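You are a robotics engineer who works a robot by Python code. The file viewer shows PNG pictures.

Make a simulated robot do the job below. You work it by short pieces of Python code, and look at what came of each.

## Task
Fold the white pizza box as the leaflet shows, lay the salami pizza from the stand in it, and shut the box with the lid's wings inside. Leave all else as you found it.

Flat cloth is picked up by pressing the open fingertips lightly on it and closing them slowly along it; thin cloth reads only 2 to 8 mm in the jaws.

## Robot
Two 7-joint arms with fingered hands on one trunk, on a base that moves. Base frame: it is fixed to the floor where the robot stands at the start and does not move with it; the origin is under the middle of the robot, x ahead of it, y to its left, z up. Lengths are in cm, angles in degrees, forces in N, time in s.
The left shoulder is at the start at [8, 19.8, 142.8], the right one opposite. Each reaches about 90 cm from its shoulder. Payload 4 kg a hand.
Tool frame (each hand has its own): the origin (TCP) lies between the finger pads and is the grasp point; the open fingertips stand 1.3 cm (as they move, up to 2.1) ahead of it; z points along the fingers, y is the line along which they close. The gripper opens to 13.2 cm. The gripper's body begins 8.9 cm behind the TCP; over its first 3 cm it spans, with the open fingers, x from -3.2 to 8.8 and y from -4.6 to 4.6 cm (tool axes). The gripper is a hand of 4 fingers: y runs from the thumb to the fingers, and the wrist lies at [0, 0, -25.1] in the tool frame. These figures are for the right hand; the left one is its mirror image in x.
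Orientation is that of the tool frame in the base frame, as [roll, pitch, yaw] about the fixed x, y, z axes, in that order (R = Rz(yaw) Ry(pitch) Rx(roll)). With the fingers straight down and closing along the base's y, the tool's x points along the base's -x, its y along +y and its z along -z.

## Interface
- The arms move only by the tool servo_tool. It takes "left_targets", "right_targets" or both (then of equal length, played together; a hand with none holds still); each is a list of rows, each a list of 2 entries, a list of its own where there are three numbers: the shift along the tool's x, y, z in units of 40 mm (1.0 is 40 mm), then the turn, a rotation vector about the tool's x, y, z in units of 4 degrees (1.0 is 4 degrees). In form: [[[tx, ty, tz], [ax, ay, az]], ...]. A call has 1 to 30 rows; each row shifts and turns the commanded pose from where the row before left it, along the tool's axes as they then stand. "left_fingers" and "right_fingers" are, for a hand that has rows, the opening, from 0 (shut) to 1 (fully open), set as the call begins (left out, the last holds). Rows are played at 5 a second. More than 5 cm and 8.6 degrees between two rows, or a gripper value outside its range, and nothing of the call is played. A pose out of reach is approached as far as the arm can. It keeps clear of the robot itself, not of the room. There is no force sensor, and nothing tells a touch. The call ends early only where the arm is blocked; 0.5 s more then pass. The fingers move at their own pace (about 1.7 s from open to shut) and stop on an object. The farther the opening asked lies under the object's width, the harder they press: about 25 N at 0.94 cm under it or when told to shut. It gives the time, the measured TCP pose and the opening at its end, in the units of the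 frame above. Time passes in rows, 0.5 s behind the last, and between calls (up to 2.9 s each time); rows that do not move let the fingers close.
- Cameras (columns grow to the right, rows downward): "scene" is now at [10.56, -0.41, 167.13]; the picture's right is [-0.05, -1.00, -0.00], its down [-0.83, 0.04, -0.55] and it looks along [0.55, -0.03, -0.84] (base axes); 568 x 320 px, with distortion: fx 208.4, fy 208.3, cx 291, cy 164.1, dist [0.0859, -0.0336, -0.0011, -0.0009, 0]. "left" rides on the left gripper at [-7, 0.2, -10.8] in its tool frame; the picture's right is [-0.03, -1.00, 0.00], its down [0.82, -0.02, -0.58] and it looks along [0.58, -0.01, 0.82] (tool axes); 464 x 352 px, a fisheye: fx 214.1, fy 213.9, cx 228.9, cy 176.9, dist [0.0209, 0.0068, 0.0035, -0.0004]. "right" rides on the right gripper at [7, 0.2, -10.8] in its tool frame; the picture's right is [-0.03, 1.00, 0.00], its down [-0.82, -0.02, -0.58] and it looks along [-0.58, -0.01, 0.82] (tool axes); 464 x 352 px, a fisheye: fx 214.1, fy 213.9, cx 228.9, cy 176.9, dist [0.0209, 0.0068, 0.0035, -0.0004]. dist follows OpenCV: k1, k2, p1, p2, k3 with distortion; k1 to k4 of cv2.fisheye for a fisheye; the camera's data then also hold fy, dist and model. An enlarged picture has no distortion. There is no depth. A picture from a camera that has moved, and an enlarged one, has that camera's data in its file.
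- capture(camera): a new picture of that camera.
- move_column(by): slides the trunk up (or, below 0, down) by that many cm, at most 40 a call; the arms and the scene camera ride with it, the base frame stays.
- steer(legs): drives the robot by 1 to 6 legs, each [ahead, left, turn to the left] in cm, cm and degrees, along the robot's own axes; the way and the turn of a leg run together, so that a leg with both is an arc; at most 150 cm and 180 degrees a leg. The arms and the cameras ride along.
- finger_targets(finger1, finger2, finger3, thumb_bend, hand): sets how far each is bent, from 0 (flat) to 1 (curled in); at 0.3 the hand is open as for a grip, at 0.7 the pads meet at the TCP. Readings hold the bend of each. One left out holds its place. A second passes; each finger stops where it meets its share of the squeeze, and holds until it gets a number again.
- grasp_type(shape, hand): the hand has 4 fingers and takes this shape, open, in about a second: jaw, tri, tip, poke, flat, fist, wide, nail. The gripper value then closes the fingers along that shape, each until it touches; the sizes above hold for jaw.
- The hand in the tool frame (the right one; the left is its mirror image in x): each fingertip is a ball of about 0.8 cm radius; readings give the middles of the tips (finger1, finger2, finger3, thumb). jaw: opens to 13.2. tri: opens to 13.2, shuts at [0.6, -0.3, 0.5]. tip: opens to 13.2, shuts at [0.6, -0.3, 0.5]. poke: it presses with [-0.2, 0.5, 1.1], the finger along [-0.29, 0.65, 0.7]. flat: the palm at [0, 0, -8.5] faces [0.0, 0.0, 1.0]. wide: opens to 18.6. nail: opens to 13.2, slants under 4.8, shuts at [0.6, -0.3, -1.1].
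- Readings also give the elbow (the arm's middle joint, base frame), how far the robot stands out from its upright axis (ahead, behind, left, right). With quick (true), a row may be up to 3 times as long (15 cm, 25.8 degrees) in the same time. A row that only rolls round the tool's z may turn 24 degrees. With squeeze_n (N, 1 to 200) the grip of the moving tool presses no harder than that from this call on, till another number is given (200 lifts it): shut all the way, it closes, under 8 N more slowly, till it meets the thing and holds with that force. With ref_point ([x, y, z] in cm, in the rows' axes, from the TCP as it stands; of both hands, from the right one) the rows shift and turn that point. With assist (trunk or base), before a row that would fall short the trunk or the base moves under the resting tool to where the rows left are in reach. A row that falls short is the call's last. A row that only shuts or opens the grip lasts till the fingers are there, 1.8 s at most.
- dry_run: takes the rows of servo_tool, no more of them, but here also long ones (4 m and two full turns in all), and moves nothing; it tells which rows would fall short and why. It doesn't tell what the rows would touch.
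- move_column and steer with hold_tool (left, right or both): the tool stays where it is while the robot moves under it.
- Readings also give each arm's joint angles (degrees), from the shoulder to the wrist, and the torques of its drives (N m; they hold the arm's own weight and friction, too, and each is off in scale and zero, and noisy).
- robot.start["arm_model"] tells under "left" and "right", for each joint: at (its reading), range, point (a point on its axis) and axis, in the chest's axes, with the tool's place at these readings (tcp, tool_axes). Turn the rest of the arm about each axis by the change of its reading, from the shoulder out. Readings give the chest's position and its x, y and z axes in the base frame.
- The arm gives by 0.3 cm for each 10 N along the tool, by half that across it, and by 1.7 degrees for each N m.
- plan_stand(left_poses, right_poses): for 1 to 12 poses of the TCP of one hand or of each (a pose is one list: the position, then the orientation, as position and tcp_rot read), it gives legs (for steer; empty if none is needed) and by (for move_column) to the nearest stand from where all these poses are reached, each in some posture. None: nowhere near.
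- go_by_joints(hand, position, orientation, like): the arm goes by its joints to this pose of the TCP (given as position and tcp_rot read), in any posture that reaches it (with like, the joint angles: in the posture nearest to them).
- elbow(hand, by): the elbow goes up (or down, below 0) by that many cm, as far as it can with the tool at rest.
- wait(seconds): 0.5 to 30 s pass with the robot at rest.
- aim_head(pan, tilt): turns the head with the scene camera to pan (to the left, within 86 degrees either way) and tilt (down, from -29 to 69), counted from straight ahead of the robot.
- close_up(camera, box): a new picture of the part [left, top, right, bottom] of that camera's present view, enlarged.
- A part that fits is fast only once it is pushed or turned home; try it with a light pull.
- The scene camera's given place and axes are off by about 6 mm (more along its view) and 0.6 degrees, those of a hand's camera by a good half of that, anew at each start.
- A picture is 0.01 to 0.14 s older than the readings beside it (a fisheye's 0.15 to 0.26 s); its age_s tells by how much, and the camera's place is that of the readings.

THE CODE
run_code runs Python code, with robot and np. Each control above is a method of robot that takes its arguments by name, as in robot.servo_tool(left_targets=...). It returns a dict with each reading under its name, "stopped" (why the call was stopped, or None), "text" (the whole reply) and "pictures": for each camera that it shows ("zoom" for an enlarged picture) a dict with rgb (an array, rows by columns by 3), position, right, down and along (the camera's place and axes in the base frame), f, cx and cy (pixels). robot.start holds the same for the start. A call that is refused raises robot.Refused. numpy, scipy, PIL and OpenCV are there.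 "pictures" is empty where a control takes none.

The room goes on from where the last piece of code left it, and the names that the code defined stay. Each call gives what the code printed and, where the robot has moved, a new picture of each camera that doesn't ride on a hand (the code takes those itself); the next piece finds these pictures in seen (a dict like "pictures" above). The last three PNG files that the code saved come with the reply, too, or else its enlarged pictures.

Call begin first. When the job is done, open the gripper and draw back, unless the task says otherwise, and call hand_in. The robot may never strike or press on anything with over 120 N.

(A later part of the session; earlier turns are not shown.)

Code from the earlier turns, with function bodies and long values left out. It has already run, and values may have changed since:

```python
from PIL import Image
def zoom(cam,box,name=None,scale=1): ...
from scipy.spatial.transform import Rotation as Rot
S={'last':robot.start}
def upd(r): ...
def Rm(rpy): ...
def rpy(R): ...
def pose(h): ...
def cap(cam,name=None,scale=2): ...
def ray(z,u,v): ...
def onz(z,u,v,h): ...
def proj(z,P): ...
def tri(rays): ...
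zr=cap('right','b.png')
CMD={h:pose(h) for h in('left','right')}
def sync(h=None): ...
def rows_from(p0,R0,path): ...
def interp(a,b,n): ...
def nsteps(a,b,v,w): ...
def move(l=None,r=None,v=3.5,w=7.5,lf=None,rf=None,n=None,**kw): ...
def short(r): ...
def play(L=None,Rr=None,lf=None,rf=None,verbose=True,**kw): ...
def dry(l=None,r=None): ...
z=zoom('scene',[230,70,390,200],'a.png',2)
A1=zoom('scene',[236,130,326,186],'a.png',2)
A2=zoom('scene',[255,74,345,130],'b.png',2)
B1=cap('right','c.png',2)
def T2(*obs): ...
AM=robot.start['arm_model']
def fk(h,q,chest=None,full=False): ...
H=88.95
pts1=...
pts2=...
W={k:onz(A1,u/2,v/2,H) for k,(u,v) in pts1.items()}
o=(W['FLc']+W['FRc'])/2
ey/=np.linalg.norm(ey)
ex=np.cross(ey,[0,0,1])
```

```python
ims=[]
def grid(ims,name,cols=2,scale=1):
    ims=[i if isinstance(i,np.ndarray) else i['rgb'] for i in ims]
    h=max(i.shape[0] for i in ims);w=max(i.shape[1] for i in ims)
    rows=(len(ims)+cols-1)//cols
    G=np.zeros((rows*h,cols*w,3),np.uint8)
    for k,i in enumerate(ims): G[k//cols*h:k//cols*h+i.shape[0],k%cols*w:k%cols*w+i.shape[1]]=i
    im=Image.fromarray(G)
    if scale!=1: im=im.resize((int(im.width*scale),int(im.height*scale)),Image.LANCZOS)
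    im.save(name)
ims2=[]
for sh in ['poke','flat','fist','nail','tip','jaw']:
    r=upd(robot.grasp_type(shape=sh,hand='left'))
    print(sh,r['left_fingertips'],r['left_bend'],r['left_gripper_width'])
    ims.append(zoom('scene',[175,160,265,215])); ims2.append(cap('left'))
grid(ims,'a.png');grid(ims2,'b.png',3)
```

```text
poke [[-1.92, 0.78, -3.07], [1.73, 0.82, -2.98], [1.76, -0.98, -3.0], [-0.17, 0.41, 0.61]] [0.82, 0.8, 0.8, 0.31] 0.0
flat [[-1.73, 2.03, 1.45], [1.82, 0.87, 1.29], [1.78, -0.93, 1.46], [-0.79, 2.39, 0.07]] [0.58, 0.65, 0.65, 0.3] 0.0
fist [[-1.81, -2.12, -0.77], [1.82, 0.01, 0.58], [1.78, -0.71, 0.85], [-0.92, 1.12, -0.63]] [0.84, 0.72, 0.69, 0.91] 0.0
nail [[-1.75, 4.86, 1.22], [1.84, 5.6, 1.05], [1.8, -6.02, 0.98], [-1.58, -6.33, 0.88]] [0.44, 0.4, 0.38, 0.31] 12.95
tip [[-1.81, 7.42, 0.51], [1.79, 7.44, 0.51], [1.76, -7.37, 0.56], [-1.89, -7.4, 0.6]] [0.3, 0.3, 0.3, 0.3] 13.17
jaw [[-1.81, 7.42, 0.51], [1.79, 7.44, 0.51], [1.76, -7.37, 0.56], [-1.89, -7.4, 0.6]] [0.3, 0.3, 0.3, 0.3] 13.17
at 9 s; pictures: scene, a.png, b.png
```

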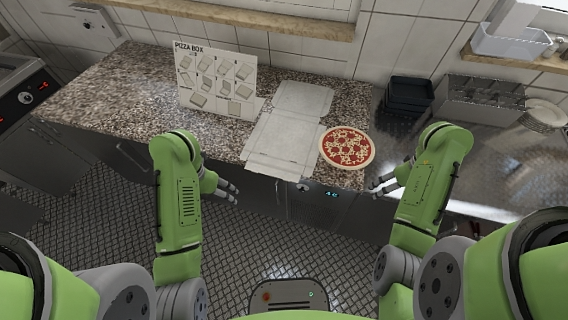

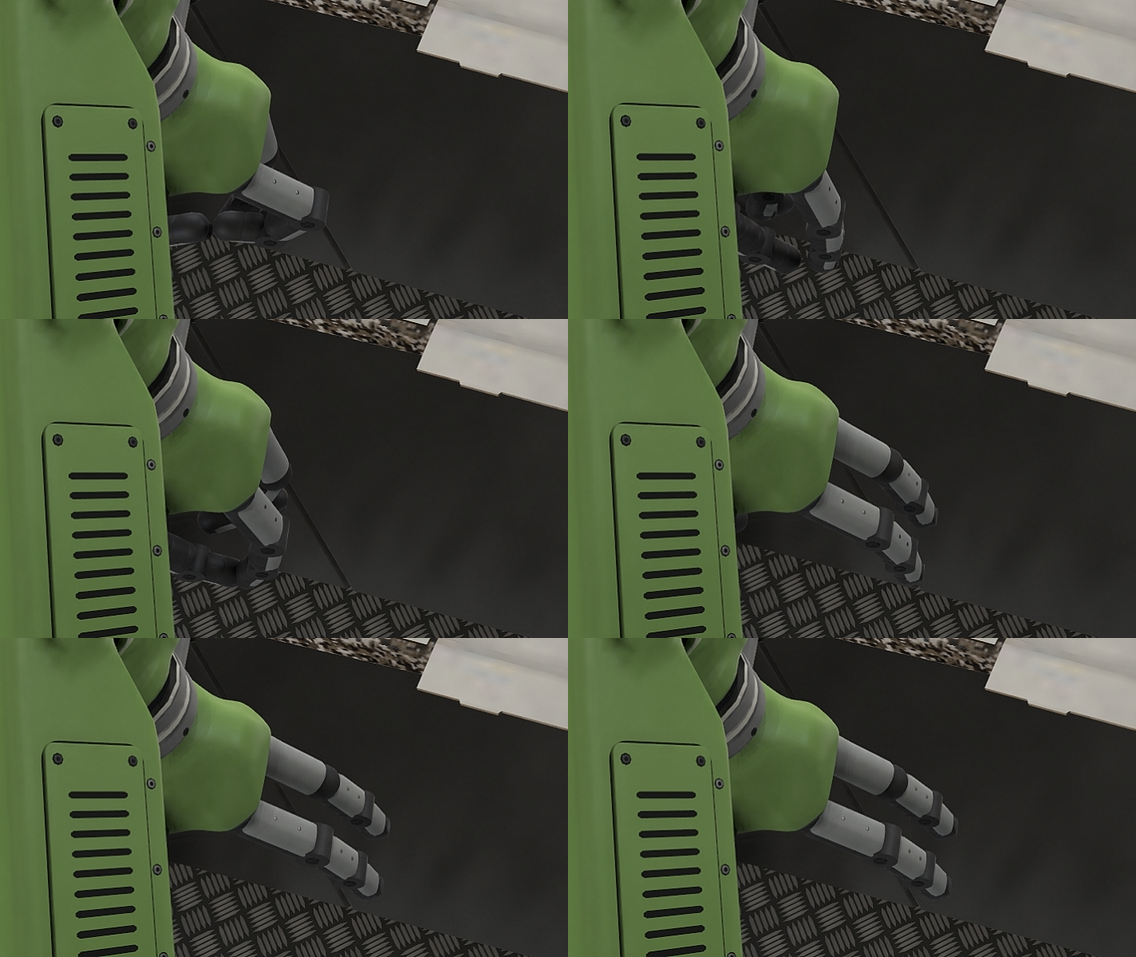

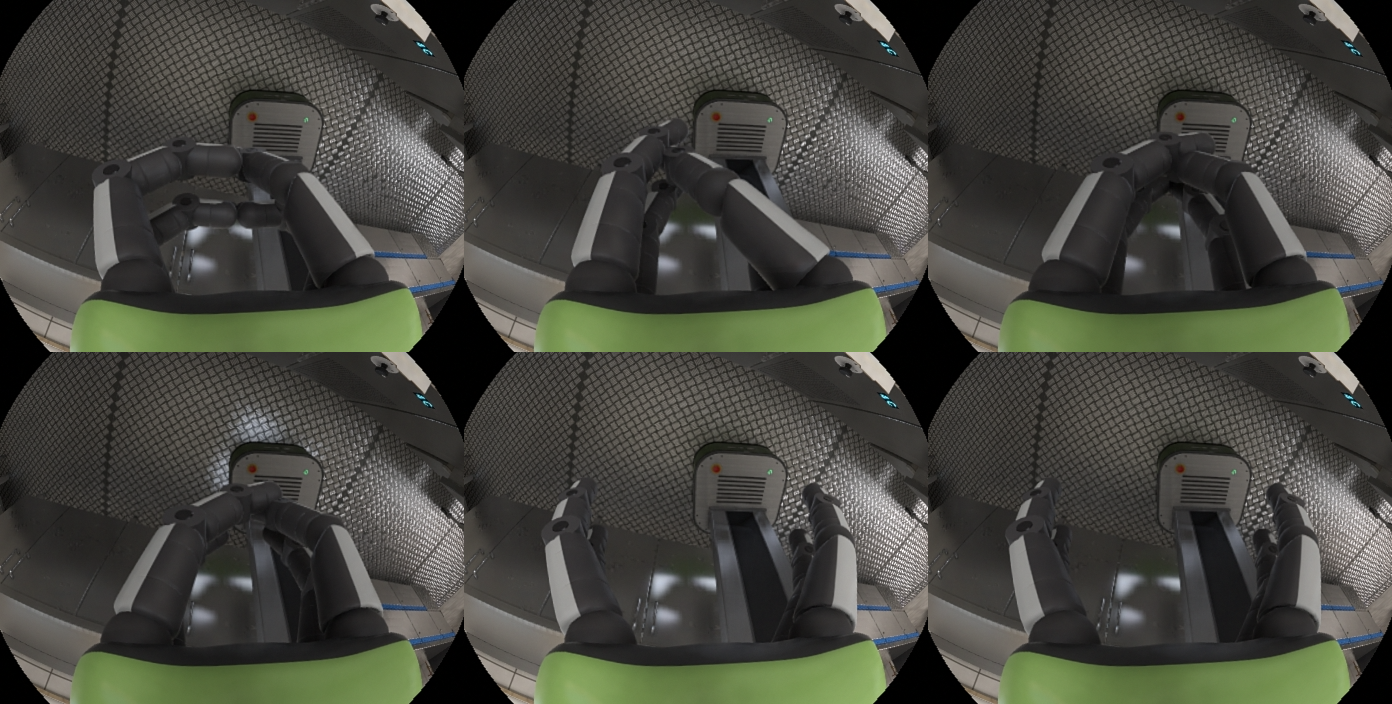

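```python
def ft(h,a=None,b=None,c=None,d=None,show=True):
    kw={k:v for k,v in zip(('finger1','finger2','finger3','thumb_bend'),(a,b,c,d)) if v is not None}
    r=upd(robot.finger_targets(hand=h,**kw))
    if show: print(r[h+'_bend'],r[h+'_fingertips'])
    return r
def wait(s=0.5): return upd(robot.wait(seconds=s))
def grip(h,val,n=1,**kw):
    P=[CMD[h]]*n
    r=play(P if h=='left' else None,P if h=='right' else None,val if h=='left' else None,val if h=='right' else None,verbose=False,**kw)
    print(h,'w',r[h+'_gripper_width'],r[h+'_bend'],r[h+'_fingertips']);return r
ims=[]
for b in [0,0.15,0.3,0.4,0.5,0.6,0.7,0.85,1.0]:
    ft('left',b,b,0.15,0.15,show=False); r=wait(0.5);print(b,r['left_bend'],r['left_fingertips'][:2]); ims.append(cap('left'))
grid(ims,'a.png',3)
upd(robot.grasp_type(shape='jaw',hand='left'));wait(1)
ims=[]
for g in [0.6,0.3,0]:
    grip('left',g);wait(0.5);ims.append(cap('left'))
upd(robot.grasp_type(shape='nail',hand='left'));wait(1)
for g in [0.6,0.45,0.36,0.25,0.15,0]:
    grip('left',g);wait(0.5);ims.append(cap('left'))
grid(ims,'b.png',3)
upd(robot.grasp_type(shape='jaw',hand='left'));wait(1)
```

```text
0 [0.0, 0.0, 0.14, 0.16] [[-1.74, 10.32, -1.26], [1.82, 10.38, -1.11]]
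0.15 [0.15, 0.15, 0.14, 0.16] [[-1.84, 9.01, -0.32], [1.72, 9.04, -0.34]]
0.3 [0.3, 0.3, 0.14, 0.18] [[-1.85, 7.43, 0.51], [1.85, 7.41, 0.46]]
0.4 [0.4, 0.4, 0.14, 0.22] [[-1.82, 5.8, 0.44], [1.78, 5.79, 0.45]]
0.5 [0.5, 0.5, 0.14, 0.31] [[-1.86, 4.17, 0.58], [1.8, 4.12, 0.52]]
0.6 [0.6, 0.6, 0.14, 0.21] [[-1.77, 2.61, 0.5], [1.85, 2.43, 0.57]]
0.7 [0.7, 0.7, 0.14, 0.22] [[-1.81, 0.89, 0.5], [1.81, 0.87, 0.51]]
0.85 [0.85, 0.85, 0.14, 0.21] [[-1.84, -1.42, -1.63], [1.8, -1.37, -1.58]]
1.0 [1.0, 1.0, 0.14, 0.17] [[-1.77, -2.21, -4.39], [1.82, -2.18, -4.33]]
left w 8.02 [0.46, 0.46, 0.46, 0.46] [[-1.78, 4.77, 0.52], [1.74, 4.82, 0.46], [1.81, -4.82, 0.57], [-1.78, -4.79, 0.54]]
left w 3.88 [0.58, 0.58, 0.58, 0.58] [[-1.74, 2.86, 0.5], [1.68, 2.82, 0.6], [1.72, -2.79, 0.58], [-1.78, -2.87, 0.61]]
left w 0.03 [0.71, 0.71, 0.71, 0.7] [[-1.81, 0.48, 0.48], [1.81, 0.41, 0.55], [1.86, -0.58, 0.51], [-1.74, -0.37, 0.35]]
left w 7.76 [0.47, 0.47, 0.47, 0.47] [[-1.8, 4.61, 0.61], [1.82, 4.59, 0.48], [1.83, -4.64, 0.6], [-1.8, -4.66, 0.41]]
left w 5.96 [0.55, 0.55, 0.55, 0.4] [[-1.8, 3.63, -0.36], [1.83, 3.54, -0.28], [1.83, -3.49, -0.35], [-1.75, -3.6, -0.27]]
left w 4.85 [0.59, 0.59, 0.59, 0.41] [[-1.82, 3.24, -1.1], [1.74, 3.18, -1.07], [1.77, -3.18, -1.22], [-1.81, -3.23, -1.09]]
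left w 3.09 [0.65, 0.65, 0.65, 0.49] [[-1.84, 2.41, -1.04], [1.78, 2.35, -1.04], [1.75, -2.45, -1.1], [-1.87, -2.46, -1.11]]
left w 1.96 [0.7, 0.7, 0.7, 0.54] [[-1.86, 1.75, -1.07], [1.79, 1.71, -1.1], [1.81, -1.71, -1.11], [-1.86, -1.7, -1.1]]
left w 0.01 [0.76, 0.76, 0.76, 0.87] [[-1.79, 0.48, -1.22], [1.82, 0.45, -1.11], [1.77, -0.45, -1.07], [-1.76, -0.59, -1.2]]
at 48 s; pictures: scene, a.png, b.png
```

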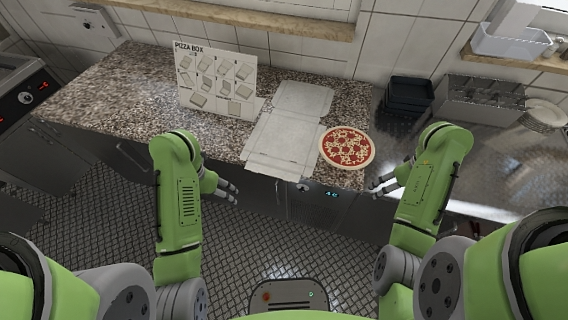

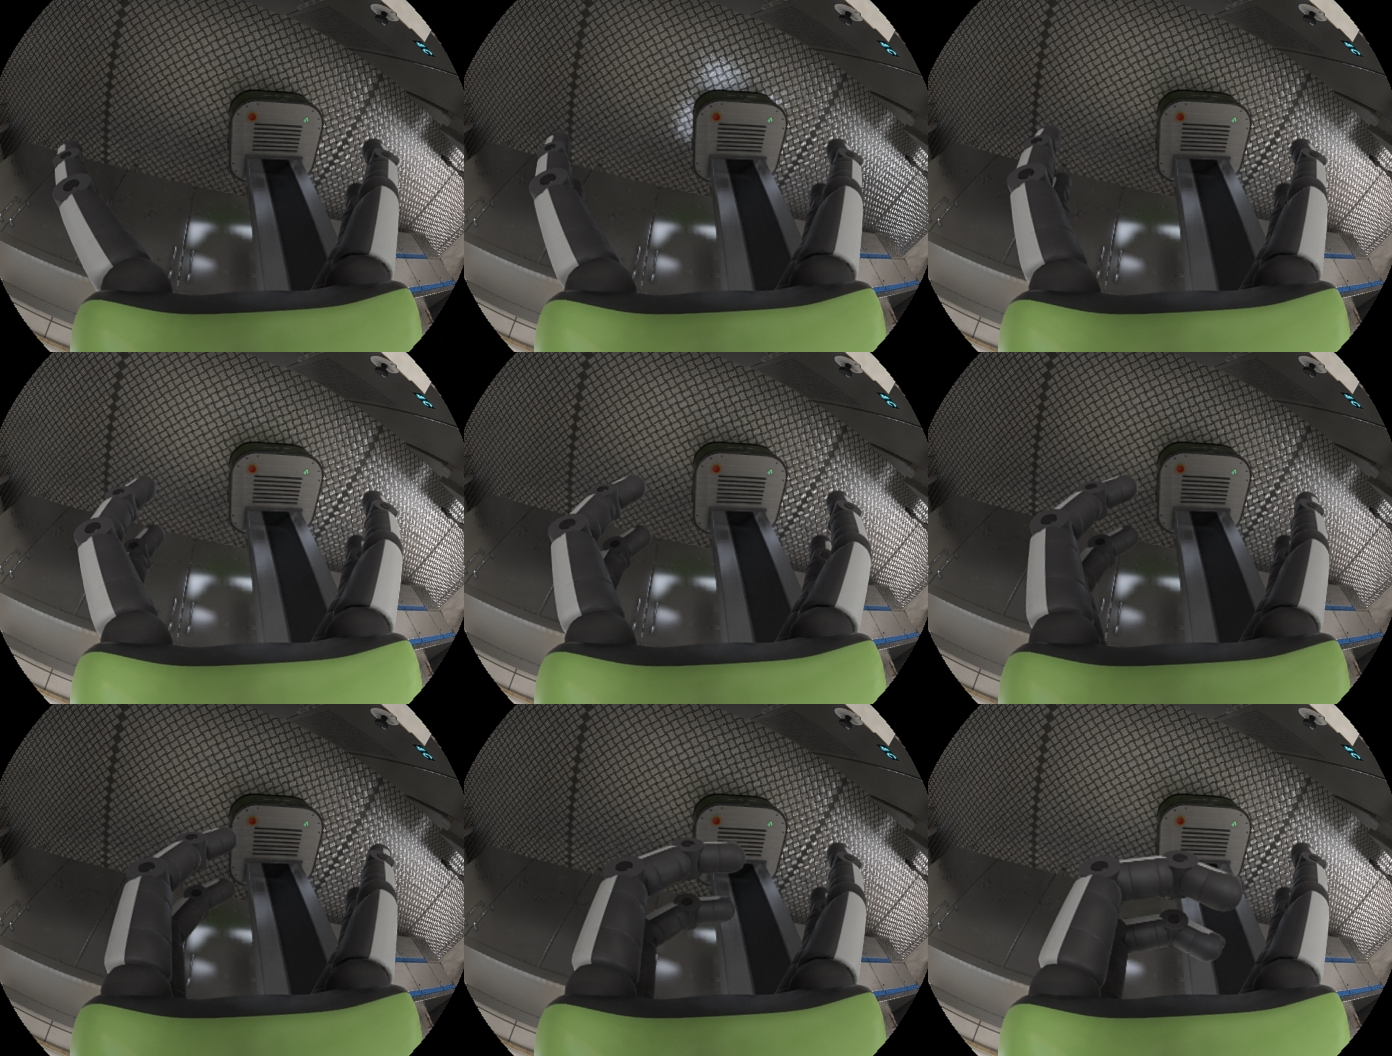

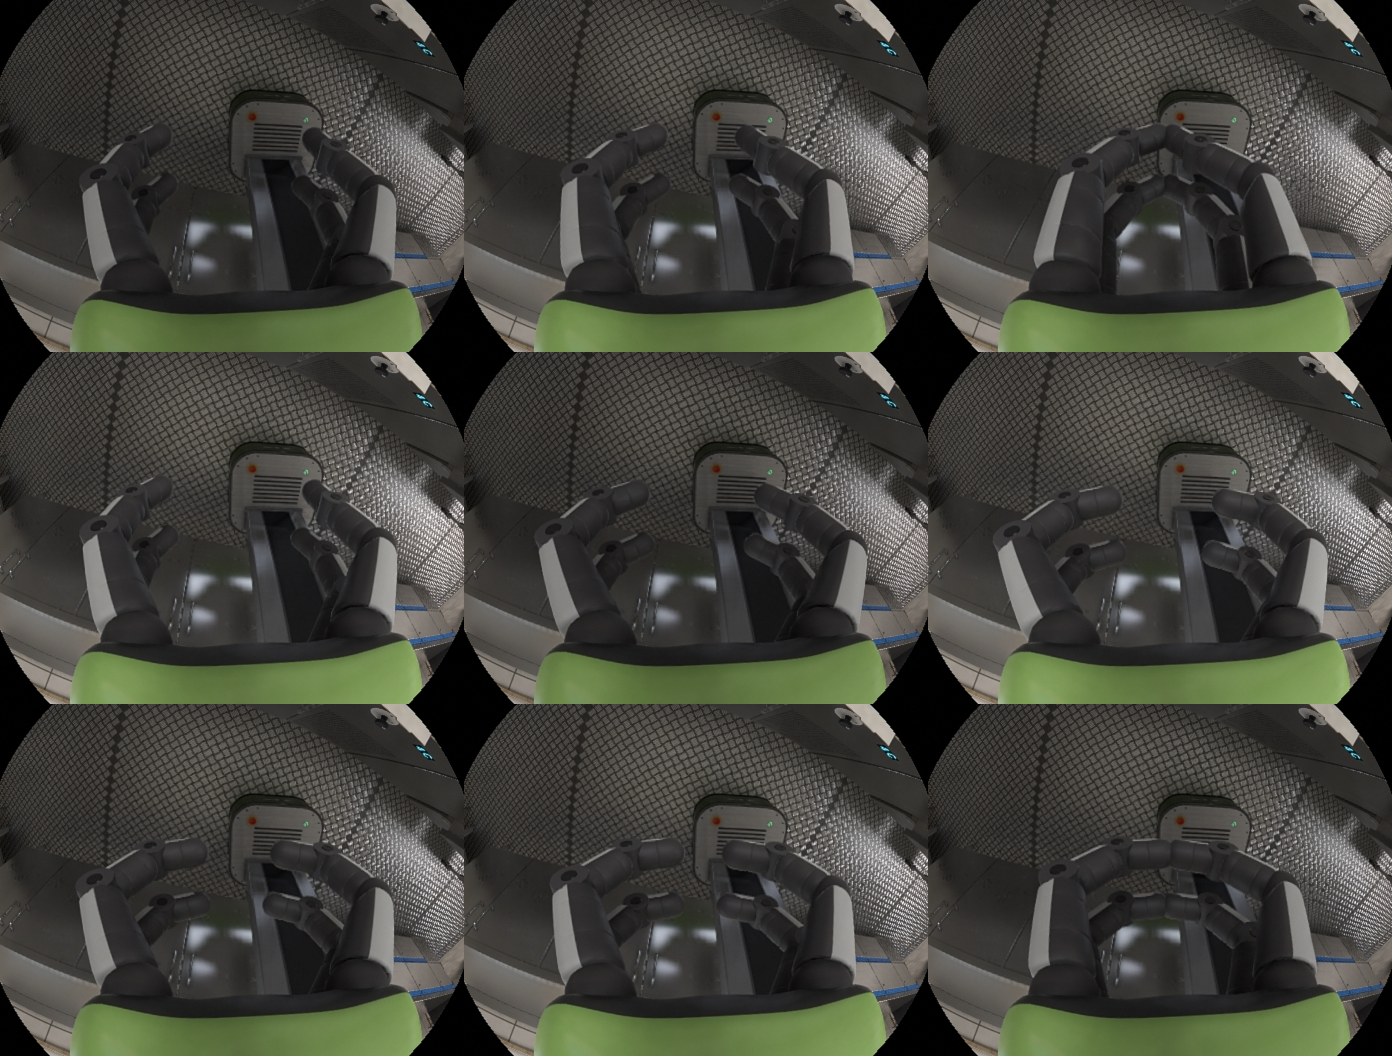

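```python
def steer(*legs,**kw):
    r=upd(robot.steer(legs=[list(map(float,l)) for l in legs],**kw)); sync(); print('base',r['robot x, y, heading'],r['stopped'],short(r)); return r
def col(by,**kw):
    r=upd(robot.move_column(by=by,**kw)); sync(); print('chest',r['chest position'],r['stopped']); return r
def head(p,t): 
    return upd(robot.aim_head(pan=p,tilt=t))
r=steer([0,0,-20.1],[1.4,25.5,0])
r=head(0,57)
print(r['text'])
```

```text
base [10.07, 23.53, -20.4] None []
clock: 52.6
left_position: [54.76, 31.8, 105.34]
left_tcp_rot: [180.0, -0.2, 159.7]
left_gripper_width: 13.16
left_shape: jaw
left_bend: [0.3, 0.3, 0.3, 0.3]
left_fingertips: [[-1.83, 7.29, 0.52], [1.8, 7.34, 0.47], [1.76, -7.29, 0.64], [-1.85, -7.42, 0.61]]
left_joint angles: [6.8, -47.1, 89.2, 70.9, 119.0, 149.0, -157.8]
left_joint torques: [-0.15, 5.25, 12.23, 6.74, -0.02, -0.03, 0.01]
left_elbow: [26.51, 39.01, 121.81]
right_position: [34.05, -24.27, 104.99]
right_tcp_rot: [179.9, -0.1, 159.9]
right_gripper_width: 13.18
right_shape: jaw
right_bend: [0.3, 0.3, 0.3, 0.3]
right_fingertips: [[1.8, 7.42, 0.5], [-1.8, 7.57, 0.47], [-1.83, -7.41, 0.51], [1.78, -7.38, 0.48]]
right_joint angles: [28.4, -33.8, 83.0, 64.8, 117.3, 151.1, -1.1]
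right_joint torques: [0.53, 8.82, 14.37, 7.57, -0.13, -0.02, -0.09]
right_elbow: [14.86, -1.99, 120.99]
trunk travel left (down, up): [-84.2, -0.2]
robot x, y, heading: [10.07, 23.52, -20.4]
stands out: [48.5, 27.5, 31.7, 44.8]
chest position: [10.32, 23.26, 143.24]
chest axes: [[0.9383, -0.3458, -0.0011], [0.3458, 0.9383, 0.0005], [0.0009, -0.0009, 1.0]]
head pan, tilt: [0.0, 57.0]
at 53 s; pictures: scene
```

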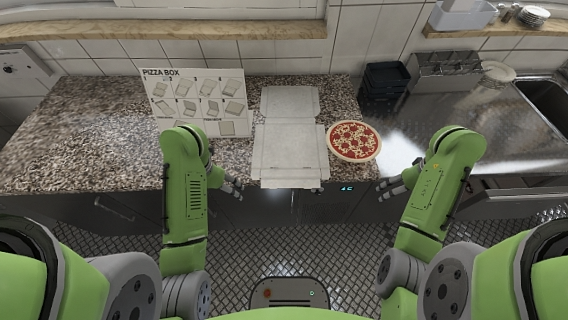

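```python
C1=zoom('scene',[245,142,335,193],'a.png',2)
C2=zoom('scene',[235,80,345,142],'b.png',2)
C3=zoom('scene',[310,115,400,166],'c.png',2)
```

```text
at 53 s; pictures: a.png, b.png, c.png
```

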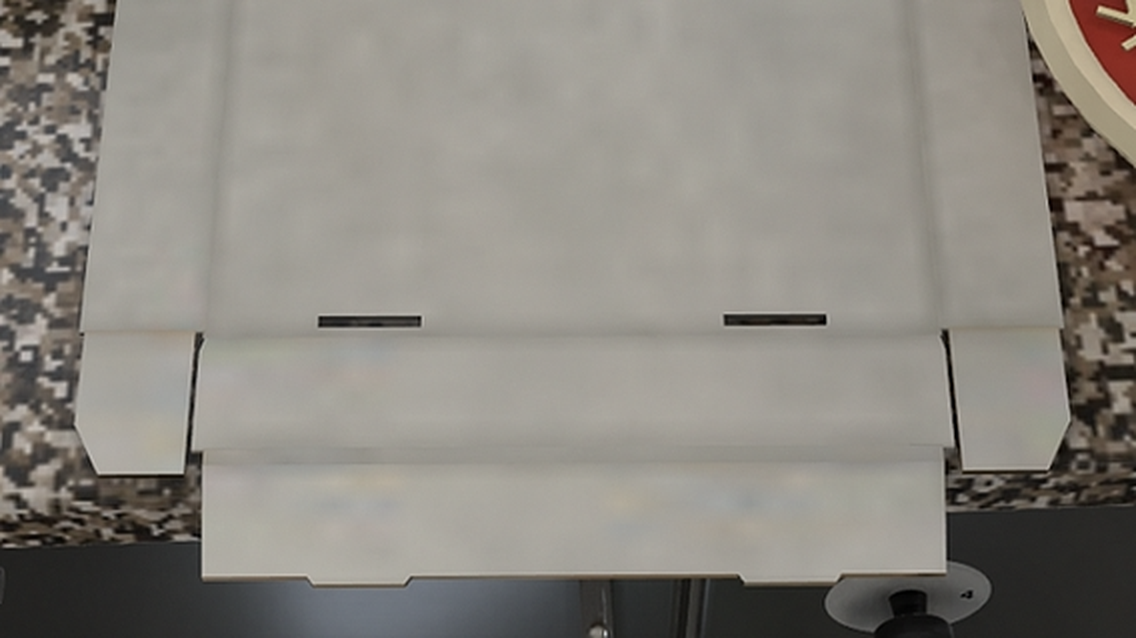

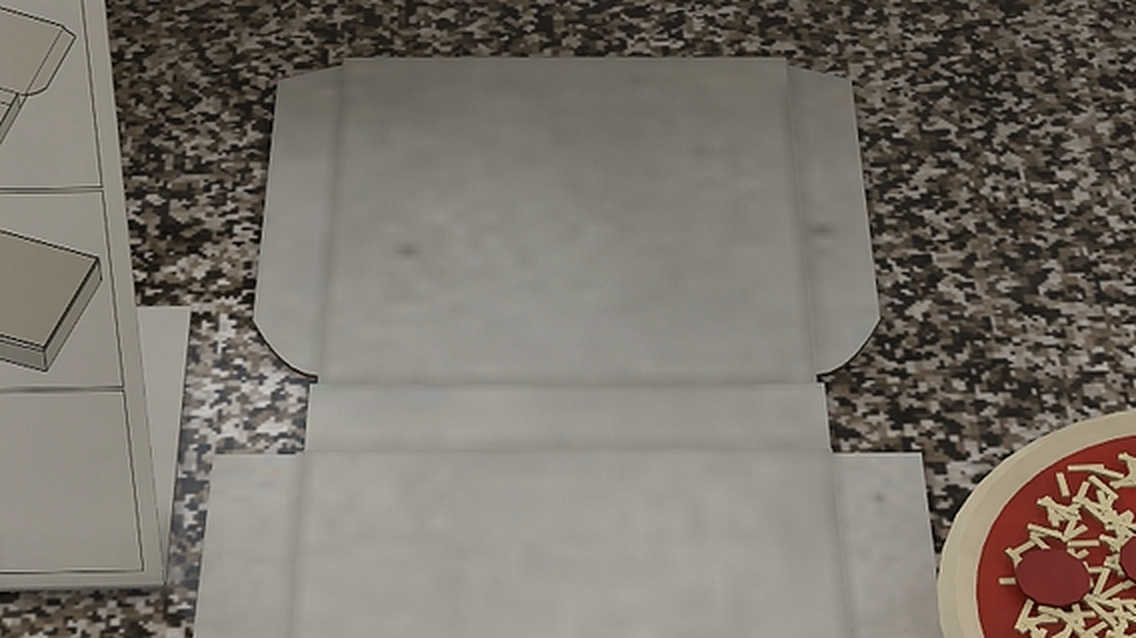

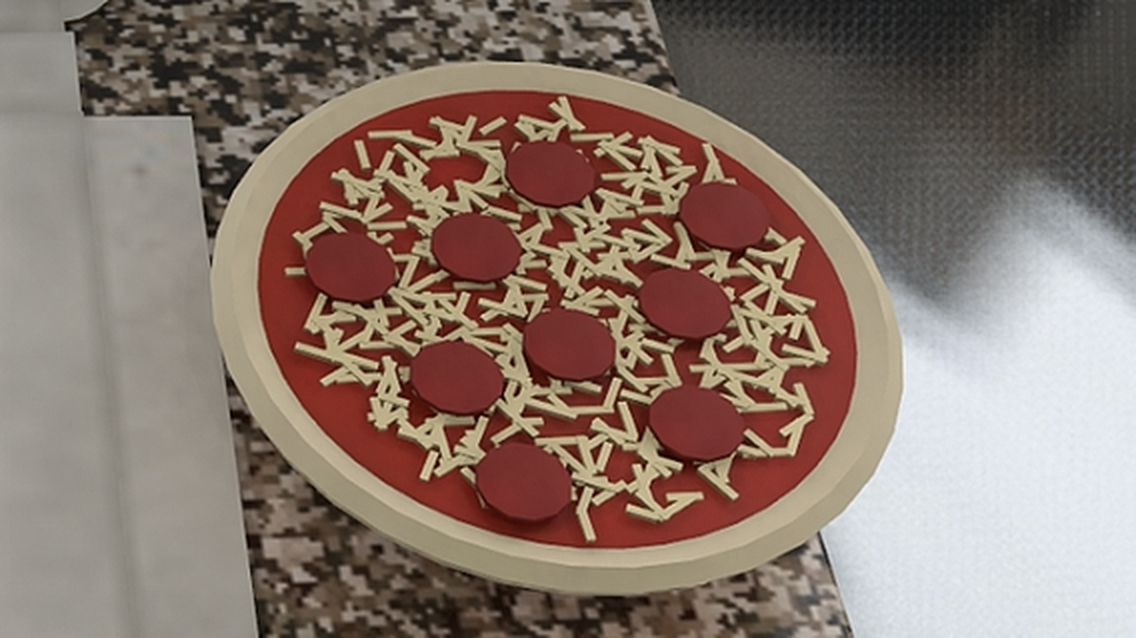

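```python
for k,a,b in [('flapL',(A1,147,441,2),(C1,202,577,2)),('flapR',(A1,762,604,2),(C1,946,572,2)),('earL',(A1,165,353,2),(C1,184,473,2)),('earR',(A1,812,527,2),(C1,962,470,2)),('wallLb',(A2,146,431,2),(C2,215,455,2)),('wallRb',(A2,879,594,2),(C2,921,453,2)),('lidL',(A2,436,62,2),(C2,344,58,2)),('lidR',(A2,907,152,2),(C2,786,58,2)),('sal',(z,746,386,2),(C3,569,343,2))]:
    print(k,T2(a,b))
BX={'o':np.array([65.58,3.15]),'psi':-20.0}
Z0=88.75
def bR(): return Rm([0,0,BX['psi']])
def bx(u,v,h): return np.array([BX['o'][0],BX['o'][1],Z0])+bR()@np.array([u,v,h],float)
def tob(P): return bR().T@(np.array(P)-np.array([BX['o'][0],BX['o'][1],Z0]))
def pb(z,u,v,h=0.2,s=2): return tob(onz(z,u/s,v/s,Z0+h))
for k,(Z,u,v) in dict(earLo=(C1,81,331),earRo=(C1,1062,327),FL=(C1,200,334),FR=(C1,944,331),ridgeL=(C1,192,451),ridgeR=(C1,954,447),ridge2=(C1,570,463),flapL=(C1,202,575),flapR=(C1,946,571),tab=(C1,360,584),slotLa=(C1,318,317),slotLb=(C1,421,327),slotRa=(C1,724,314),slotRb=(C1,826,325),earLt=(C1,184,472),wallLb=(C2,215,455),wallRb=(C2,921,453),bwL=(C2,311,384),bwR=(C2,824,383),lidL=(C2,344,58),lidR=(C2,786,58),wingL=(C2,279,78),wingR=(C2,851,78),wingL0=(C2,253,318),wingR0=(C2,880,316),wLr=(C2,316,376),wRr=(C2,818,375),leaf=(C2,166,583),leafb=(C2,190,308)).items(): print(k,pb(Z,u,v))
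# pizza sauce circle
P=np.array([pb(C3,u,v,5.5) for u,v in [(258,265),(480,91),(857,350),(620,548),(330,148),(740,155),(800,485),(360,440)]])
def circ(P):
    A=np.c_[2*P[:,:2],np.ones(len(P))];s=np.linalg.lstsq(A,(P[:,:2]**2).sum(1),rcond=None)[0];return s[:2],np.sqrt(s[2]+s[0]**2+s[1]**2)
print(circ(P))
for u,v,h in [(480,61,5.4),(903,370,5.2),(600,596,4.5),(211,280,4.5),(620,565,5.6)]: 
    q=pb(C3,u,v,h);print(q,np.linalg.norm(q[:2]-circ(P)[0]))
sc=seen['scene']
print('leaflet top right',T2((sc,243,69,1),(robot.start['pictures']['scene'],257,55,1)), tob(T2((sc,243,69,1),(robot.start['pictures']['scene'],257,55,1))[0]))
for u,v in [(20,192),(230,181),(375,177)]: print('edge',pb(sc,u,v,0,1))
```

```text
flapL (array([61.07, 18.15, 88.58]), [0.07119292988536646, 0.07119292988535411])
flapR (array([52.75, -5.44, 88.41]), [7.357646556275111e-05, 7.357646557731619e-05])
earL (array([64.9 , 17.66, 89.01]), [0.043076389184426245, 0.043076389184422983])
earR (array([56.14, -7.61, 88.25]), [0.05362973910533947, 0.05362973910532621])
wallLb (array([97.52, 10.51, 87.86]), [0.05878707083453274, 0.05878707083454205])
wallRb (array([ 85.08, -22.37,  88.32]), [0.048940835488259116, 0.04894083548826115])
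lidL (array([123.68,  -4.23,  88.87]), [0.10564983096456777, 0.10564983096458823])
lidR (array([115.45, -28.08,  88.54]), [0.05792743219050348, 0.05792743219051634])
sal (array([ 65.25, -26.88,  94.71]), [0.08012854527213364, 0.08012854527210288])
earLo [ 0.21 17.5   0.2 ]
earRo [  0.23 -17.26   0.2 ]
FL [ 0.06 13.28  0.2 ]
FR [  0.08 -13.06   0.2 ]
ridgeL [-4.67 13.2   0.2 ]
ridgeR [ -4.62 -13.03   0.2 ]
ridge2 [-5.19  0.19  0.2 ]
flapL [-9.4 12.5  0.2]
flapR [ -9.35 -12.38   0.2 ]
tab [-9.76  7.21  0.2 ]
slotLa [0.76 9.14 0.2 ]
slotLb [0.32 5.47 0.2 ]
slotRa [ 0.82 -5.29  0.2 ]
slotRb [ 0.35 -8.9   0.2 ]
earLt [-5.49 13.41  0.2 ]
wallLb [26.53 17.6   0.2 ]
wallRb [ 26.52 -17.18   0.2 ]
bwL [31.38 13.18  0.2 ]
bwR [ 31.34 -12.72   0.2 ]
lidL [57.2  12.93  0.2 ]
lidR [ 57.09 -12.24   0.2 ]
wingL [55.44 16.51  0.2 ]
wingR [ 55.3  -15.81   0.2 ]
wingL0 [36.13 16.48  0.2 ]
wingR0 [ 36.14 -15.93   0.2 ]
wLr [31.94 12.96  0.2 ]
wRr [ 31.9  -12.45   0.2 ]
leaf [18.34 19.2   0.2 ]
leafb [36.89 19.8   0.2 ]
(array([ 12.33, -28.56]), np.float64(10.574277627978017))
[ 24.42 -27.48   5.4 ] 12.13624984032129
[  9.39 -40.33   5.2 ] 12.1343698196368
[  0.28 -28.13   4.5 ] 12.06170636177177
[ 14.25 -16.25   4.5 ] 12.453636027201805
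[  0.8  -28.61   5.6 ] 11.530324328551057
leaflet top right (array([103.63,  10.31, 114.6 ]), [0.028879395407083154, 0.028879395407107496]) [33.3  19.75 25.85]
edge [-10.28 106.78   0.  ]
edge [-5.89 25.8   0.  ]
edge [ -4.18 -36.13   0.  ]
at 53 s; pictures: none, as the robot has not moved
```

```python
from scipy.optimize import least_squares
BX0=dict(BX); 
def Rx(a):return Rm([a,0,0])
def Ry(a):return Rm([0,a,0])
def Rz(a):return Rm([0,0,a])
DD={'right':Rm([180,0,180]),'left':Rm([180,0,0])}
SG={'right':-1,'left':1}
def ori(h,tin=0,tf=0,spin=0,yaw=0):
    # tin: fingers lean toward the box's middle; tf: fingers lean ahead; yaw/spin>0: turned inward (mirror symmetric)
    s=SG[h]
    return bR()@Rz(-s*yaw)@Rx(-s*tin)@Ry(-tf)@Rz(-s*spin)@DD[h]
def ik(h,p,R,q0=None,chest=None):
    lim=np.array(AM[h]['range'],float).copy(); lim[1,0]=-38
    if q0 is None: q0=np.array(S['last'][h+'_joint angles'],float)
    q0=np.clip(q0,lim[:,0]+1e-3,lim[:,1]-1e-3)
    def f(q):
        a,A=fk(h,q,chest)
        return np.r_[a-p,20*Rot.from_matrix(A@R.T).as_rotvec(),0.002*(q-q0)]
    s=least_squares(f,q0,bounds=(lim[:,0],lim[:,1]),max_nfev=60)
    return s.x,float(np.linalg.norm(s.fun[:6]))
def chest_at(u,v,zc,yaw=0): 
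    p=bx(u,v,0);p[2]=zc;return p,bR()@Rz(yaw)
print(tob(S['last']['chest position']))
for h,tin,tf in [('right',0,0),('right',0,20),('right',35,0),('right',35,20)]:
  for zc in [143,135,127]:
    out=[]
    for d in [36,42,48,54,60,66,72]:
        q,e=ik('right',bx(0,0 if tin==0 else -15,1.5),ori('right',tin,tf),chest=chest_at(-d,0,zc))
        out.append(round(e,1))
    print(tin,tf,zc,out)
```

```text
[-58.81  -0.    54.49]
0 0 143 [0.0, 0.0, 0.0, 0.0, 0.0, 1.8, 5.3]
0 0 135 [0.0, 0.0, 0.0, 0.0, 0.0, 0.0, 3.4]
0 0 127 [0.0, 0.0, 0.0, 0.0, 0.0, 0.0, 2.2]
0 20 143 [0.0, 0.0, 0.0, 0.0, 0.0, 0.0, 0.8]
0 20 135 [0.0, 0.0, 0.0, 0.0, 0.0, 0.0, 0.0]
0 20 127 [0.0, 0.0, 0.0, 0.0, 0.0, 0.0, 0.0]
35 0 143 [0.0, 0.1, 0.9, 2.2, 4.0, 6.4, 9.2]
35 0 135 [0.0, 0.0, 0.0, 0.0, 1.0, 3.4, 6.4]
35 0 127 [1.6, 0.0, 0.0, 0.0, 0.0, 0.7, 4.0]
35 20 143 [4.8, 5.0, 5.2, 5.7, 6.4, 7.4, 8.8]
35 20 135 [2.2, 2.4, 2.7, 3.2, 4.0, 5.1, 6.6]
35 20 127 [0.0, 0.0, 0.3, 0.9, 1.8, 2.9, 4.5]
at 53 s; pictures: none, as the robot has not moved
```

```python
QA=[0,-10,60,60,110,140,0];QB=[0,-10,60,60,-110,-140,0]
def ikm(h,p,R,base,chest=None):
    best=None
    for j7 in(-120,0,120):
        q0=np.array(base,float);q0[6]=j7
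        q,e=ik(h,p,R,q0,chest)
        if best is None or e<best[1]-0.01: best=(q,e)
    return best
for tin,tf,v,u in [(0,0,0,0),(0,20,0,10),(35,0,-15,0),(35,20,-15,0),(55,0,-15,0),(0,40,0,-5),(0,60,0,-5),(0,-20,0,0),(-20,0,-10,0),(20,30,-13,30)]:
  for zc in [138,128]:
    s=f'{tin} {tf} v{v} u{u} zc{zc} '
    for Q in(QA,QB):
        q,e=ikm('right',bx(u,v,1.5),ori('right',tin,tf),Q,chest=chest_at(-50,0,zc))
        s+=f' | {e:.1f} {np.round(q).astype(int)}'
    print(s)
```

```text
0 0 v0 u0 zc138  | 0.0 [-25  11  26  69 130 135  65] | 0.0 [ -25   -3   72   22   36 -111  -29]
0 0 v0 u0 zc128  | 0.0 [-25   8  45  65 106 164  41] | 0.0 [ -25   -4   93    9   42 -122  -23]
0 20 v0 u10 zc138  | 0.0 [-24  13  26  63 141 101  83] | 0.0 [-24   4  53  38  19 -91 -38]
0 20 v0 u10 zc128  | 0.0 [-24  16  30  72 129 124  69] | 0.0 [ -24    1   69   35   25 -106  -33]
35 0 v-15 u0 zc138  | 0.0 [ 13   7  20  76 164 137  35] | 0.0 [  13  -12   77   19   71 -113  -67]
35 0 v-15 u0 zc128  | 0.0 [ 13   2  39  75 145 164  21] | 0.0 [  13  -16   95   15   79 -126  -54]
35 20 v-15 u0 zc138  | 3.8 [ 10  12 -12 113 164 126  50] | 0.0 [ 15 -32  69  54  67 -96 -73]
35 20 v-15 u0 zc128  | 0.8 [ 14  14 -11 124 164 140  47] | 0.0 [  15  -38   84   58   73 -109  -58]
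55 0 v-15 u0 zc138  | 3.4 [ 20  28 -12  79 164 154  16] | 28.9 [  15   41  -21    2 -164 -164  -82]
55 0 v-15 u0 zc128  | 0.6 [ 20  15  12  82 164 164  20] | 26.4 [  23   22  -12   64 -164 -164  -15]
0 40 v0 u-5 zc138  | 0.0 [-43 -23  27  99 127  88 108] | 0.0 [-43 -38  55  79  -6 -80 -20]
0 40 v0 u-5 zc128  | 0.0 [-43 -19  29 112 118 111  90] | 0.0 [ -43  -38   60   91    4 -100  -20]
0 60 v0 u-5 zc138  | 0.0 [-52 -26  20  97 108  69 139] | 0.0 [-52 -38  43  81 -38 -65   0]
0 60 v0 u-5 zc128  | 0.0 [-52 -27  24 112 110  83 118] | 0.0 [-52 -38  43 100 -25 -80 -12]
0 -20 v0 u0 zc138  | 0.0 [-21  33  12  49 126 150  51] | 0.0 [ -21   28   49    2   49 -121  -27]
0 -20 v0 u0 zc128  | 0.0 [-21  23  54  22 114 164  40] | 0.0 [ -21   25   65    2   64 -143  -11]
-20 0 v-10 u0 zc138  | 0.0 [-23  11  22  71 102 146  49] | 0.0 [ -23   -5   71   23   23 -120  -27]
-20 0 v-10 u0 zc128  | 0.0 [-23   0  61  51  85 164  30] | 0.0 [ -23   -6   93   10   29 -131  -22]
20 30 v-13 u30 zc138  | 5.0 [ -5  54 -12  45 164  64  87] | 0.7 [  1  65 -12  19  39 -49 -87]
20 30 v-13 u30 zc128  | 2.9 [ -3  56 -12  58 164  85  75] | 0.0 [  1  46  21  25  40 -73 -70]
at 53 s; pictures: none, as the robot has not moved
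```

```python
QB=[0,-10,70,30,40,-110,-30]
def goj(h,p,R,like=None):
    if like is None: like,e=ik(h,p,R,QB); print('like',like,e)
    r=upd(robot.go_by_joints(hand=h,position=[float(x) for x in p],orientation=[float(x) for x in rpy(R)],like=[float(x) for x in like]))
    sync(h); print(h,r[h+'_position'],r[h+'_joint angles'],r['stopped']); return r
for h in('right','left'):
    try: goj(h,bx(-14,SG[h]*24,20),ori(h,10,15))
    except robot.Refused as e: print(h,'refused',e)
```

```text
like [  15.29  -38.     80.59   78.27   67.   -138.62  -45.36] 0.0016907886511422557
right [44.08, -14.64, 109.18] [15.5, -38.5, 81.6, 78.3, 67.9, -139.5, -44.7] None
like [  15.57  -38.     79.94   79.01   67.03 -138.74  -45.1 ] 0.001704907875799384
left [60.4, 38.23, 107.06] [-12.6, -53.2, 71.7, 91.7, 96.0, 111.7, -140.2] stopped (right hand): the arm was blocked (arm near the robot's body); the commanded pose is now the measured one
at 63 s; pictures: scene
```

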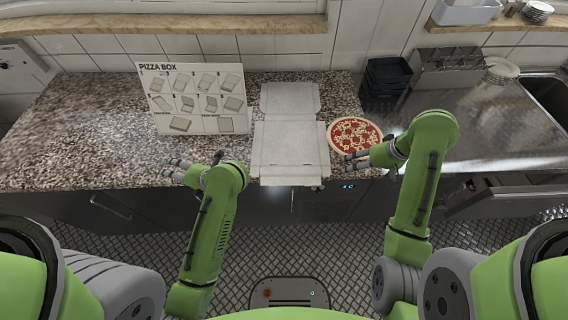

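```python
print(S['last']['text'])
for h in('right','left'):
    p,Q,pts,axs=fk(h,S['last'][h+'_joint angles'],full=True);print(h,tob(p),Q[:,2]@bR());print(np.array([tob(x) for x in pts]))
print(dry(r=[(bx(-8,-20,18),ori('right',5,10))]))
```

```text
clock: 63.0
left_position: [60.4, 38.23, 107.06]
left_tcp_rot: [130.7, 8.8, 139.0]
left_gripper_width: 13.16
left_shape: jaw
left_bend: [0.3, 0.3, 0.3, 0.3]
left_fingertips: [[-1.81, 7.36, 0.48], [1.8, 7.34, 0.47], [1.75, -7.38, 0.51], [-1.85, -7.42, 0.61]]
left_joint angles: [-12.6, -53.2, 71.7, 91.7, 96.0, 111.7, -140.2]
left_joint torques: [-0.08, 3.02, 10.81, 7.07, -0.72, -0.53, -0.03]
left_elbow: [20.6, 41.42, 116.11]
right_position: [44.25, -14.58, 109.12]
right_tcp_rot: [169.4, 14.7, 157.3]
right_gripper_width: 13.19
right_shape: jaw
right_bend: [0.3, 0.3, 0.3, 0.3]
right_fingertips: [[1.8, 7.42, 0.5], [-1.8, 7.57, 0.47], [-1.83, -7.41, 0.51], [1.78, -7.38, 0.48]]
right_joint angles: [15.5, -41.1, 89.4, 74.1, 69.5, -141.5, -42.9]
right_joint torques: [0.87, 7.61, 13.93, 8.09, 0.06, 0.23, -0.19]
right_elbow: [14.03, 0.13, 119.97]
trunk travel left (down, up): [-82.3, 1.7]
robot x, y, heading: [10.07, 23.52, -20.4]
stands out: [48.1, 27.5, 38.3, 34.6]
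chest position: [10.3, 23.34, 140.98]
chest axes: [[0.9383, -0.3458, -0.0015], [0.3458, 0.9383, 0.0002], [0.0014, -0.0007, 1.0]]
head pan, tilt: [0.0, 57.0]
stopped (right hand): the arm was blocked (arm near the robot's body); the commanded pose is now the measured one
right [-14.18 -23.95  20.52] [ 0.26  0.17 -0.95]
[[-51.11 -19.66  62.25]
 [-51.1  -19.67  52.24]
 [-61.73 -16.67  39.59]
 [-47.36 -20.72  31.11]
 [-37.57 -23.48  33.29]
 [-20.71 -28.23  44.41]
 [-18.89 -27.04  37.75]]
left [-17.21  31.18  18.41] [ 0.37  0.67 -0.64]
[[-50.95  19.84  62.24]
 [-50.94  19.85  52.24]
 [-64.06  22.83  42.18]
 [-55.54  20.88  27.4 ]
 [-45.39  18.57  27.38]
 [-26.4   14.25  34.55]
 [-23.84  18.96  30.05]]
every row is in reach
right fingertips at the last pose, as now bent (base frame): [[52.3, -5.3, 106.5], [55.6, -6.6, 107.2], [50.5, -20.5, 105.9], [47.2, -19.2, 105.3]]
at 63 s; pictures: scene
```

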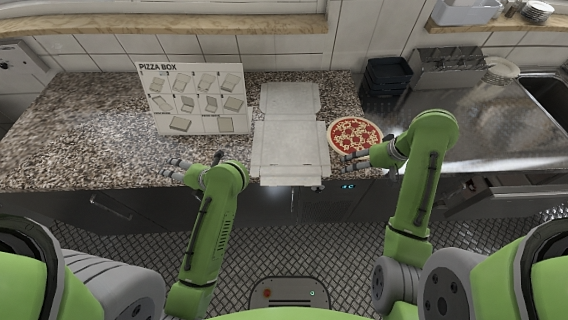

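```python
sync()
move(r=(bx(-4,-16,15),ori('right',5,10)))
print(S['last']['right_joint angles'])
try: goj('left',bx(-6,22,15),ori('left',5,10))
except robot.Refused as e: print('refused',e)
print(S['last']['text'])
```

```text
right at [ 56.19 -10.67 103.71] rpy [175.2  10.1 159.1] err [-0.16 -0.15 -0.04] [-0.3  -0.03 -0.07] w 13.19 t 64.9
[-2.1, -11.7, 71.8, 53.3, 50.9, -129.0, -39.9]
like [   6.15  -21.32   86.03   44.66   49.29 -124.1   -50.67] 0.0006066069907616164
left [67.47, 25.82, 103.77] [6.5, -22.3, 88.1, 42.5, 48.5, -122.2, -52.3] None
clock: 70.5
left_position: [67.47, 25.82, 103.77]
left_tcp_rot: [174.7, -9.9, -19.3]
left_gripper_width: 13.16
left_shape: jaw
left_bend: [0.3, 0.3, 0.3, 0.3]
left_fingertips: [[-1.81, 7.36, 0.48], [1.8, 7.34, 0.47], [1.75, -7.38, 0.51], [-1.85, -7.42, 0.61]]
left_joint angles: [6.5, -22.3, 88.1, 42.5, 48.5, -122.2, -52.3]
left_joint torques: [-0.18, 9.72, 13.67, 6.9, 0.13, 0.11, 0.0]
left_elbow: [34.55, 36.62, 122.49]
right_position: [56.15, -10.66, 103.73]
right_tcp_rot: [175.2, 10.2, 159.1]
right_gripper_width: 13.19
right_shape: jaw
right_bend: [0.3, 0.3, 0.3, 0.3]
right_fingertips: [[1.8, 7.42, 0.5], [-1.8, 7.57, 0.47], [-1.83, -7.41, 0.51], [1.78, -7.38, 0.48]]
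right_joint angles: [-2.1, -11.8, 71.2, 54.0, 50.9, -129.0, -39.9]
right_joint torques: [0.66, 12.47, 15.47, 8.35, -0.06, 0.12, -0.12]
right_elbow: [23.27, -1.99, 119.96]
trunk travel left (down, up): [-82.7, 1.3]
robot x, y, heading: [10.07, 23.52, -20.4]
stands out: [57.9, 27.5, 30.6, 27.5]
chest position: [10.45, 23.29, 141.49]
chest axes: [[0.9383, -0.3458, -0.0021], [0.3458, 0.9383, -0.0001], [0.002, -0.0006, 1.0]]
head pan, tilt: [0.0, 57.0]
at 71 s; pictures: scene
```

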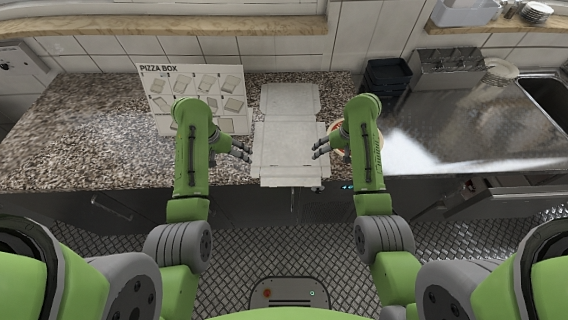

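```python
def tips(h):
    p,R=pose(h); return np.array([tob(p+R@np.array(t)) for t in S['last'][h+'_fingertips']])
def jac(h):
    p,Q,pts,axs=fk(h,S['last'][h+'_joint angles'],full=True)
    return np.array([np.r_[np.cross(a,(p-c)/100),a] for a,c in zip(axs,pts)]).T
def st(h):
    p,R=pose(h); e=np.degrees(Rot.from_matrix(R@CMD[h][1].T).as_rotvec())
    print(h,'cmd',tob(CMD[h][0]),'err',bR().T@(p-CMD[h][0]),'rot',bR().T@e,'tq',S['last'][h+'_joint torques'][:4],'tips_t',np.array(S['last'][h+'_fingertips'])[:,1:].ravel())
def mv(h,p=None,R=None,f=None,**kw):
    t=(None if p is None else bx(*p),R)
    return move(l=t,lf=f,**kw) if h=='left' else move(r=t,rf=f,**kw)
col(-6,hold_tool='both')
mv('right',(4,0,5),ori('right'),f=0.8)
print(S['last']['right_joint angles'])
for h in [3,2.5,2.2,2.0,1.8,1.6,1.4]:
    mv('right',(4,0,h),verbose=False,v=1);st('right')
cap('right','a.png')
```

```text
chest [10.43, 23.42, 138.66] None
right at [69.4   2.14 93.65] rpy [180.    0.1 159.8] err [ 0.06  0.36 -0.1 ] [-0.03 -0.09 -0.2 ] w 10.29 t 75.1
[-20.3, 40.9, 26.7, 21.7, 34.6, -108.2, -35.2]
right cmd [4. 0. 3.] err [ 0.11  0.25 -0.01] rot [-0.  -0.1 -0.2] tq [0.64, 21.3, 15.56, 8.13] tips_t [ 6.11  0.59  6.02  0.48 -6.06  0.51 -6.14  0.55]
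right cmd [4.  0.  2.5] err [-0.06  0.2   0.05] rot [ 0.   0.  -0.2] tq [0.63, 21.06, 15.98, 8.69] tips_t [ 6.11  0.59  6.02  0.48 -6.06  0.51 -6.14  0.55]
right cmd [4.  0.  2.2] err [-0.14  0.15  0.06] rot [ 0.   0.  -0.2] tq [0.62, 21.52, 15.95, 8.0] tips_t [ 6.11  0.59  6.02  0.48 -6.06  0.51 -6.14  0.55]
right cmd [4. 0. 2.] err [0.12 0.26 0.17] rot [ 0.   0.  -0.2] tq [0.91, 21.08, 15.68, 8.35] tips_t [ 6.11  0.59  6.02  0.48 -6.06  0.51 -6.14  0.55]
right cmd [4.  0.  1.8] err [0.05 0.28 0.13] rot [ 0.   0.  -0.2] tq [0.92, 21.9, 15.85, 8.12] tips_t [ 6.11  0.59  6.02  0.48 -6.06  0.51 -6.14  0.55]
right cmd [4.  0.  1.6] err [0.01 0.19 0.15] rot [ 0.   0.  -0.2] tq [1.05, 21.61, 15.57, 8.33] tips_t [ 6.11  0.59  6.02  0.48 -6.06  0.51 -6.14  0.55]
right cmd [4.  0.  1.4] err [0.05 0.3  0.01] rot [ 0.   0.  -0.2] tq [0.73, 21.27, 15.23, 8.14] tips_t [ 6.11  0.59  6.02  0.48 -6.06  0.51 -6.14  0.55]
at 80 s; pictures: scene, a.png
```

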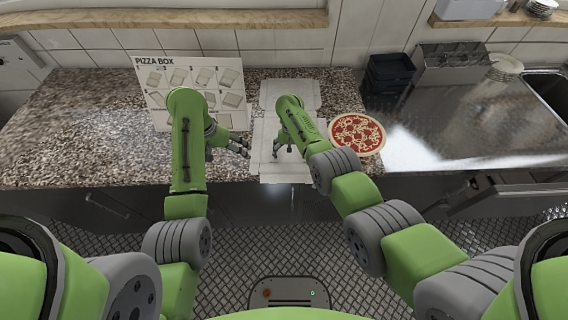

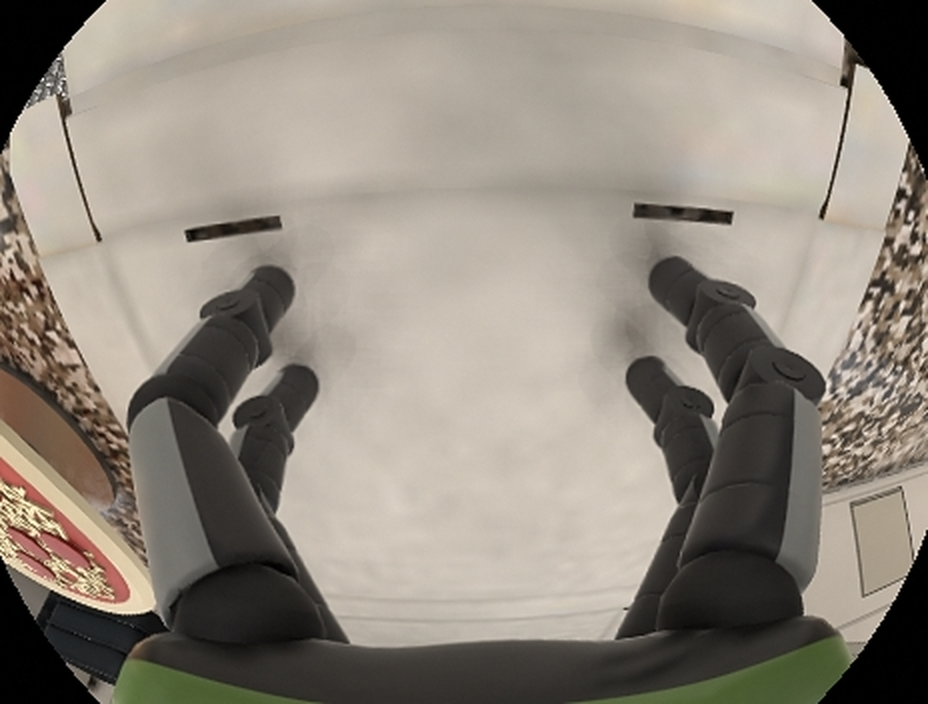

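```python
D1=cap('right')
for k,a,b in [('slotLa',(C1,318,317,2),(D1,732,224,2)),('slotRb',(C1,826,325,2),(D1,186,230,2)),('FL',(C1,200,334,2),(D1,823,218,2)),('FR',(C1,944,331,2),(D1,100,241,2))]:
    P,e=T2(a,b);print(k,tob(P),e)
for h in [1.2,1.0,0.8]:
    mv('right',(4,0,h),verbose=False,v=1);st('right')
    if S['last']['right_joint torques'][1]<18: break
```

```text
slotLa [0.52 9.09 0.53] [0.027793846783090315, 0.02779384678309884]
slotRb [ 0.42 -8.9   0.01] [0.044146055669925306, 0.044146055669910436]
FL [-0.13 13.22  0.48] [0.017821550704978734, 0.01782155070497534]
FR [  0.18 -13.09   0.04] [3.8703454325721296e-05, 3.870345432042394e-05]
right cmd [4.  0.  1.2] err [-0.04  0.13  0.16] rot [ 0.   0.  -0.2] tq [0.84, 21.6, 15.31, 7.88] tips_t [ 6.11  0.59  6.02  0.48 -6.06  0.51 -6.14  0.55]
right cmd [4. 0. 1.] err [-0.06  0.26  0.08] rot [ 0.   0.  -0.2] tq [1.03, 22.04, 15.47, 7.68] tips_t [ 6.11  0.59  6.02  0.48 -6.06  0.51 -6.14  0.55]
right cmd [4.  0.  0.8] err [0.08 0.3  0.14] rot [-0.  -0.1 -0.2] tq [1.2, 21.59, 14.86, 7.7] tips_t [ 6.11  0.59  6.02  0.48 -6.06  0.51 -6.14  0.55]
at 82 s; pictures: scene
```

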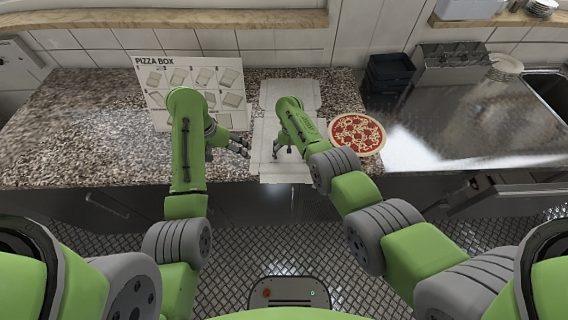

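```python
ims=[zoom('right',[90,90,230,210])]
for h in [0.6,0.4]:
    mv('right',(4,0,h),verbose=False,v=1);st('right');ims.append(zoom('right',[90,90,230,210]))
    if S['last']['right_joint torques'][1]<18: break
grid(ims,'a.png',3)
print(S['last']['chest position'],S['last']['right_joint angles'])
```

```text
right cmd [4.  0.  0.6] err [-0.    0.33  0.23] rot [ 0.1 -0.1 -0.2] tq [0.6, 19.86, 13.26, 6.4] tips_t [ 6.06  0.51  6.02  0.48 -6.04  0.48 -6.14  0.55]
right cmd [4.  0.  0.4] err [-0.    0.33  0.42] rot [ 0.1 -0.2 -0.2] tq [1.04, 17.41, 12.01, 5.1] tips_t [ 6.06  0.51  6.02  0.48 -6.04  0.48 -6.04  0.45]
[10.42, 23.36, 138.69] [-20.1, 45.5, 16.9, 20.3, 30.4, -99.0, -39.7]
at 83 s; pictures: scene, a.png
```

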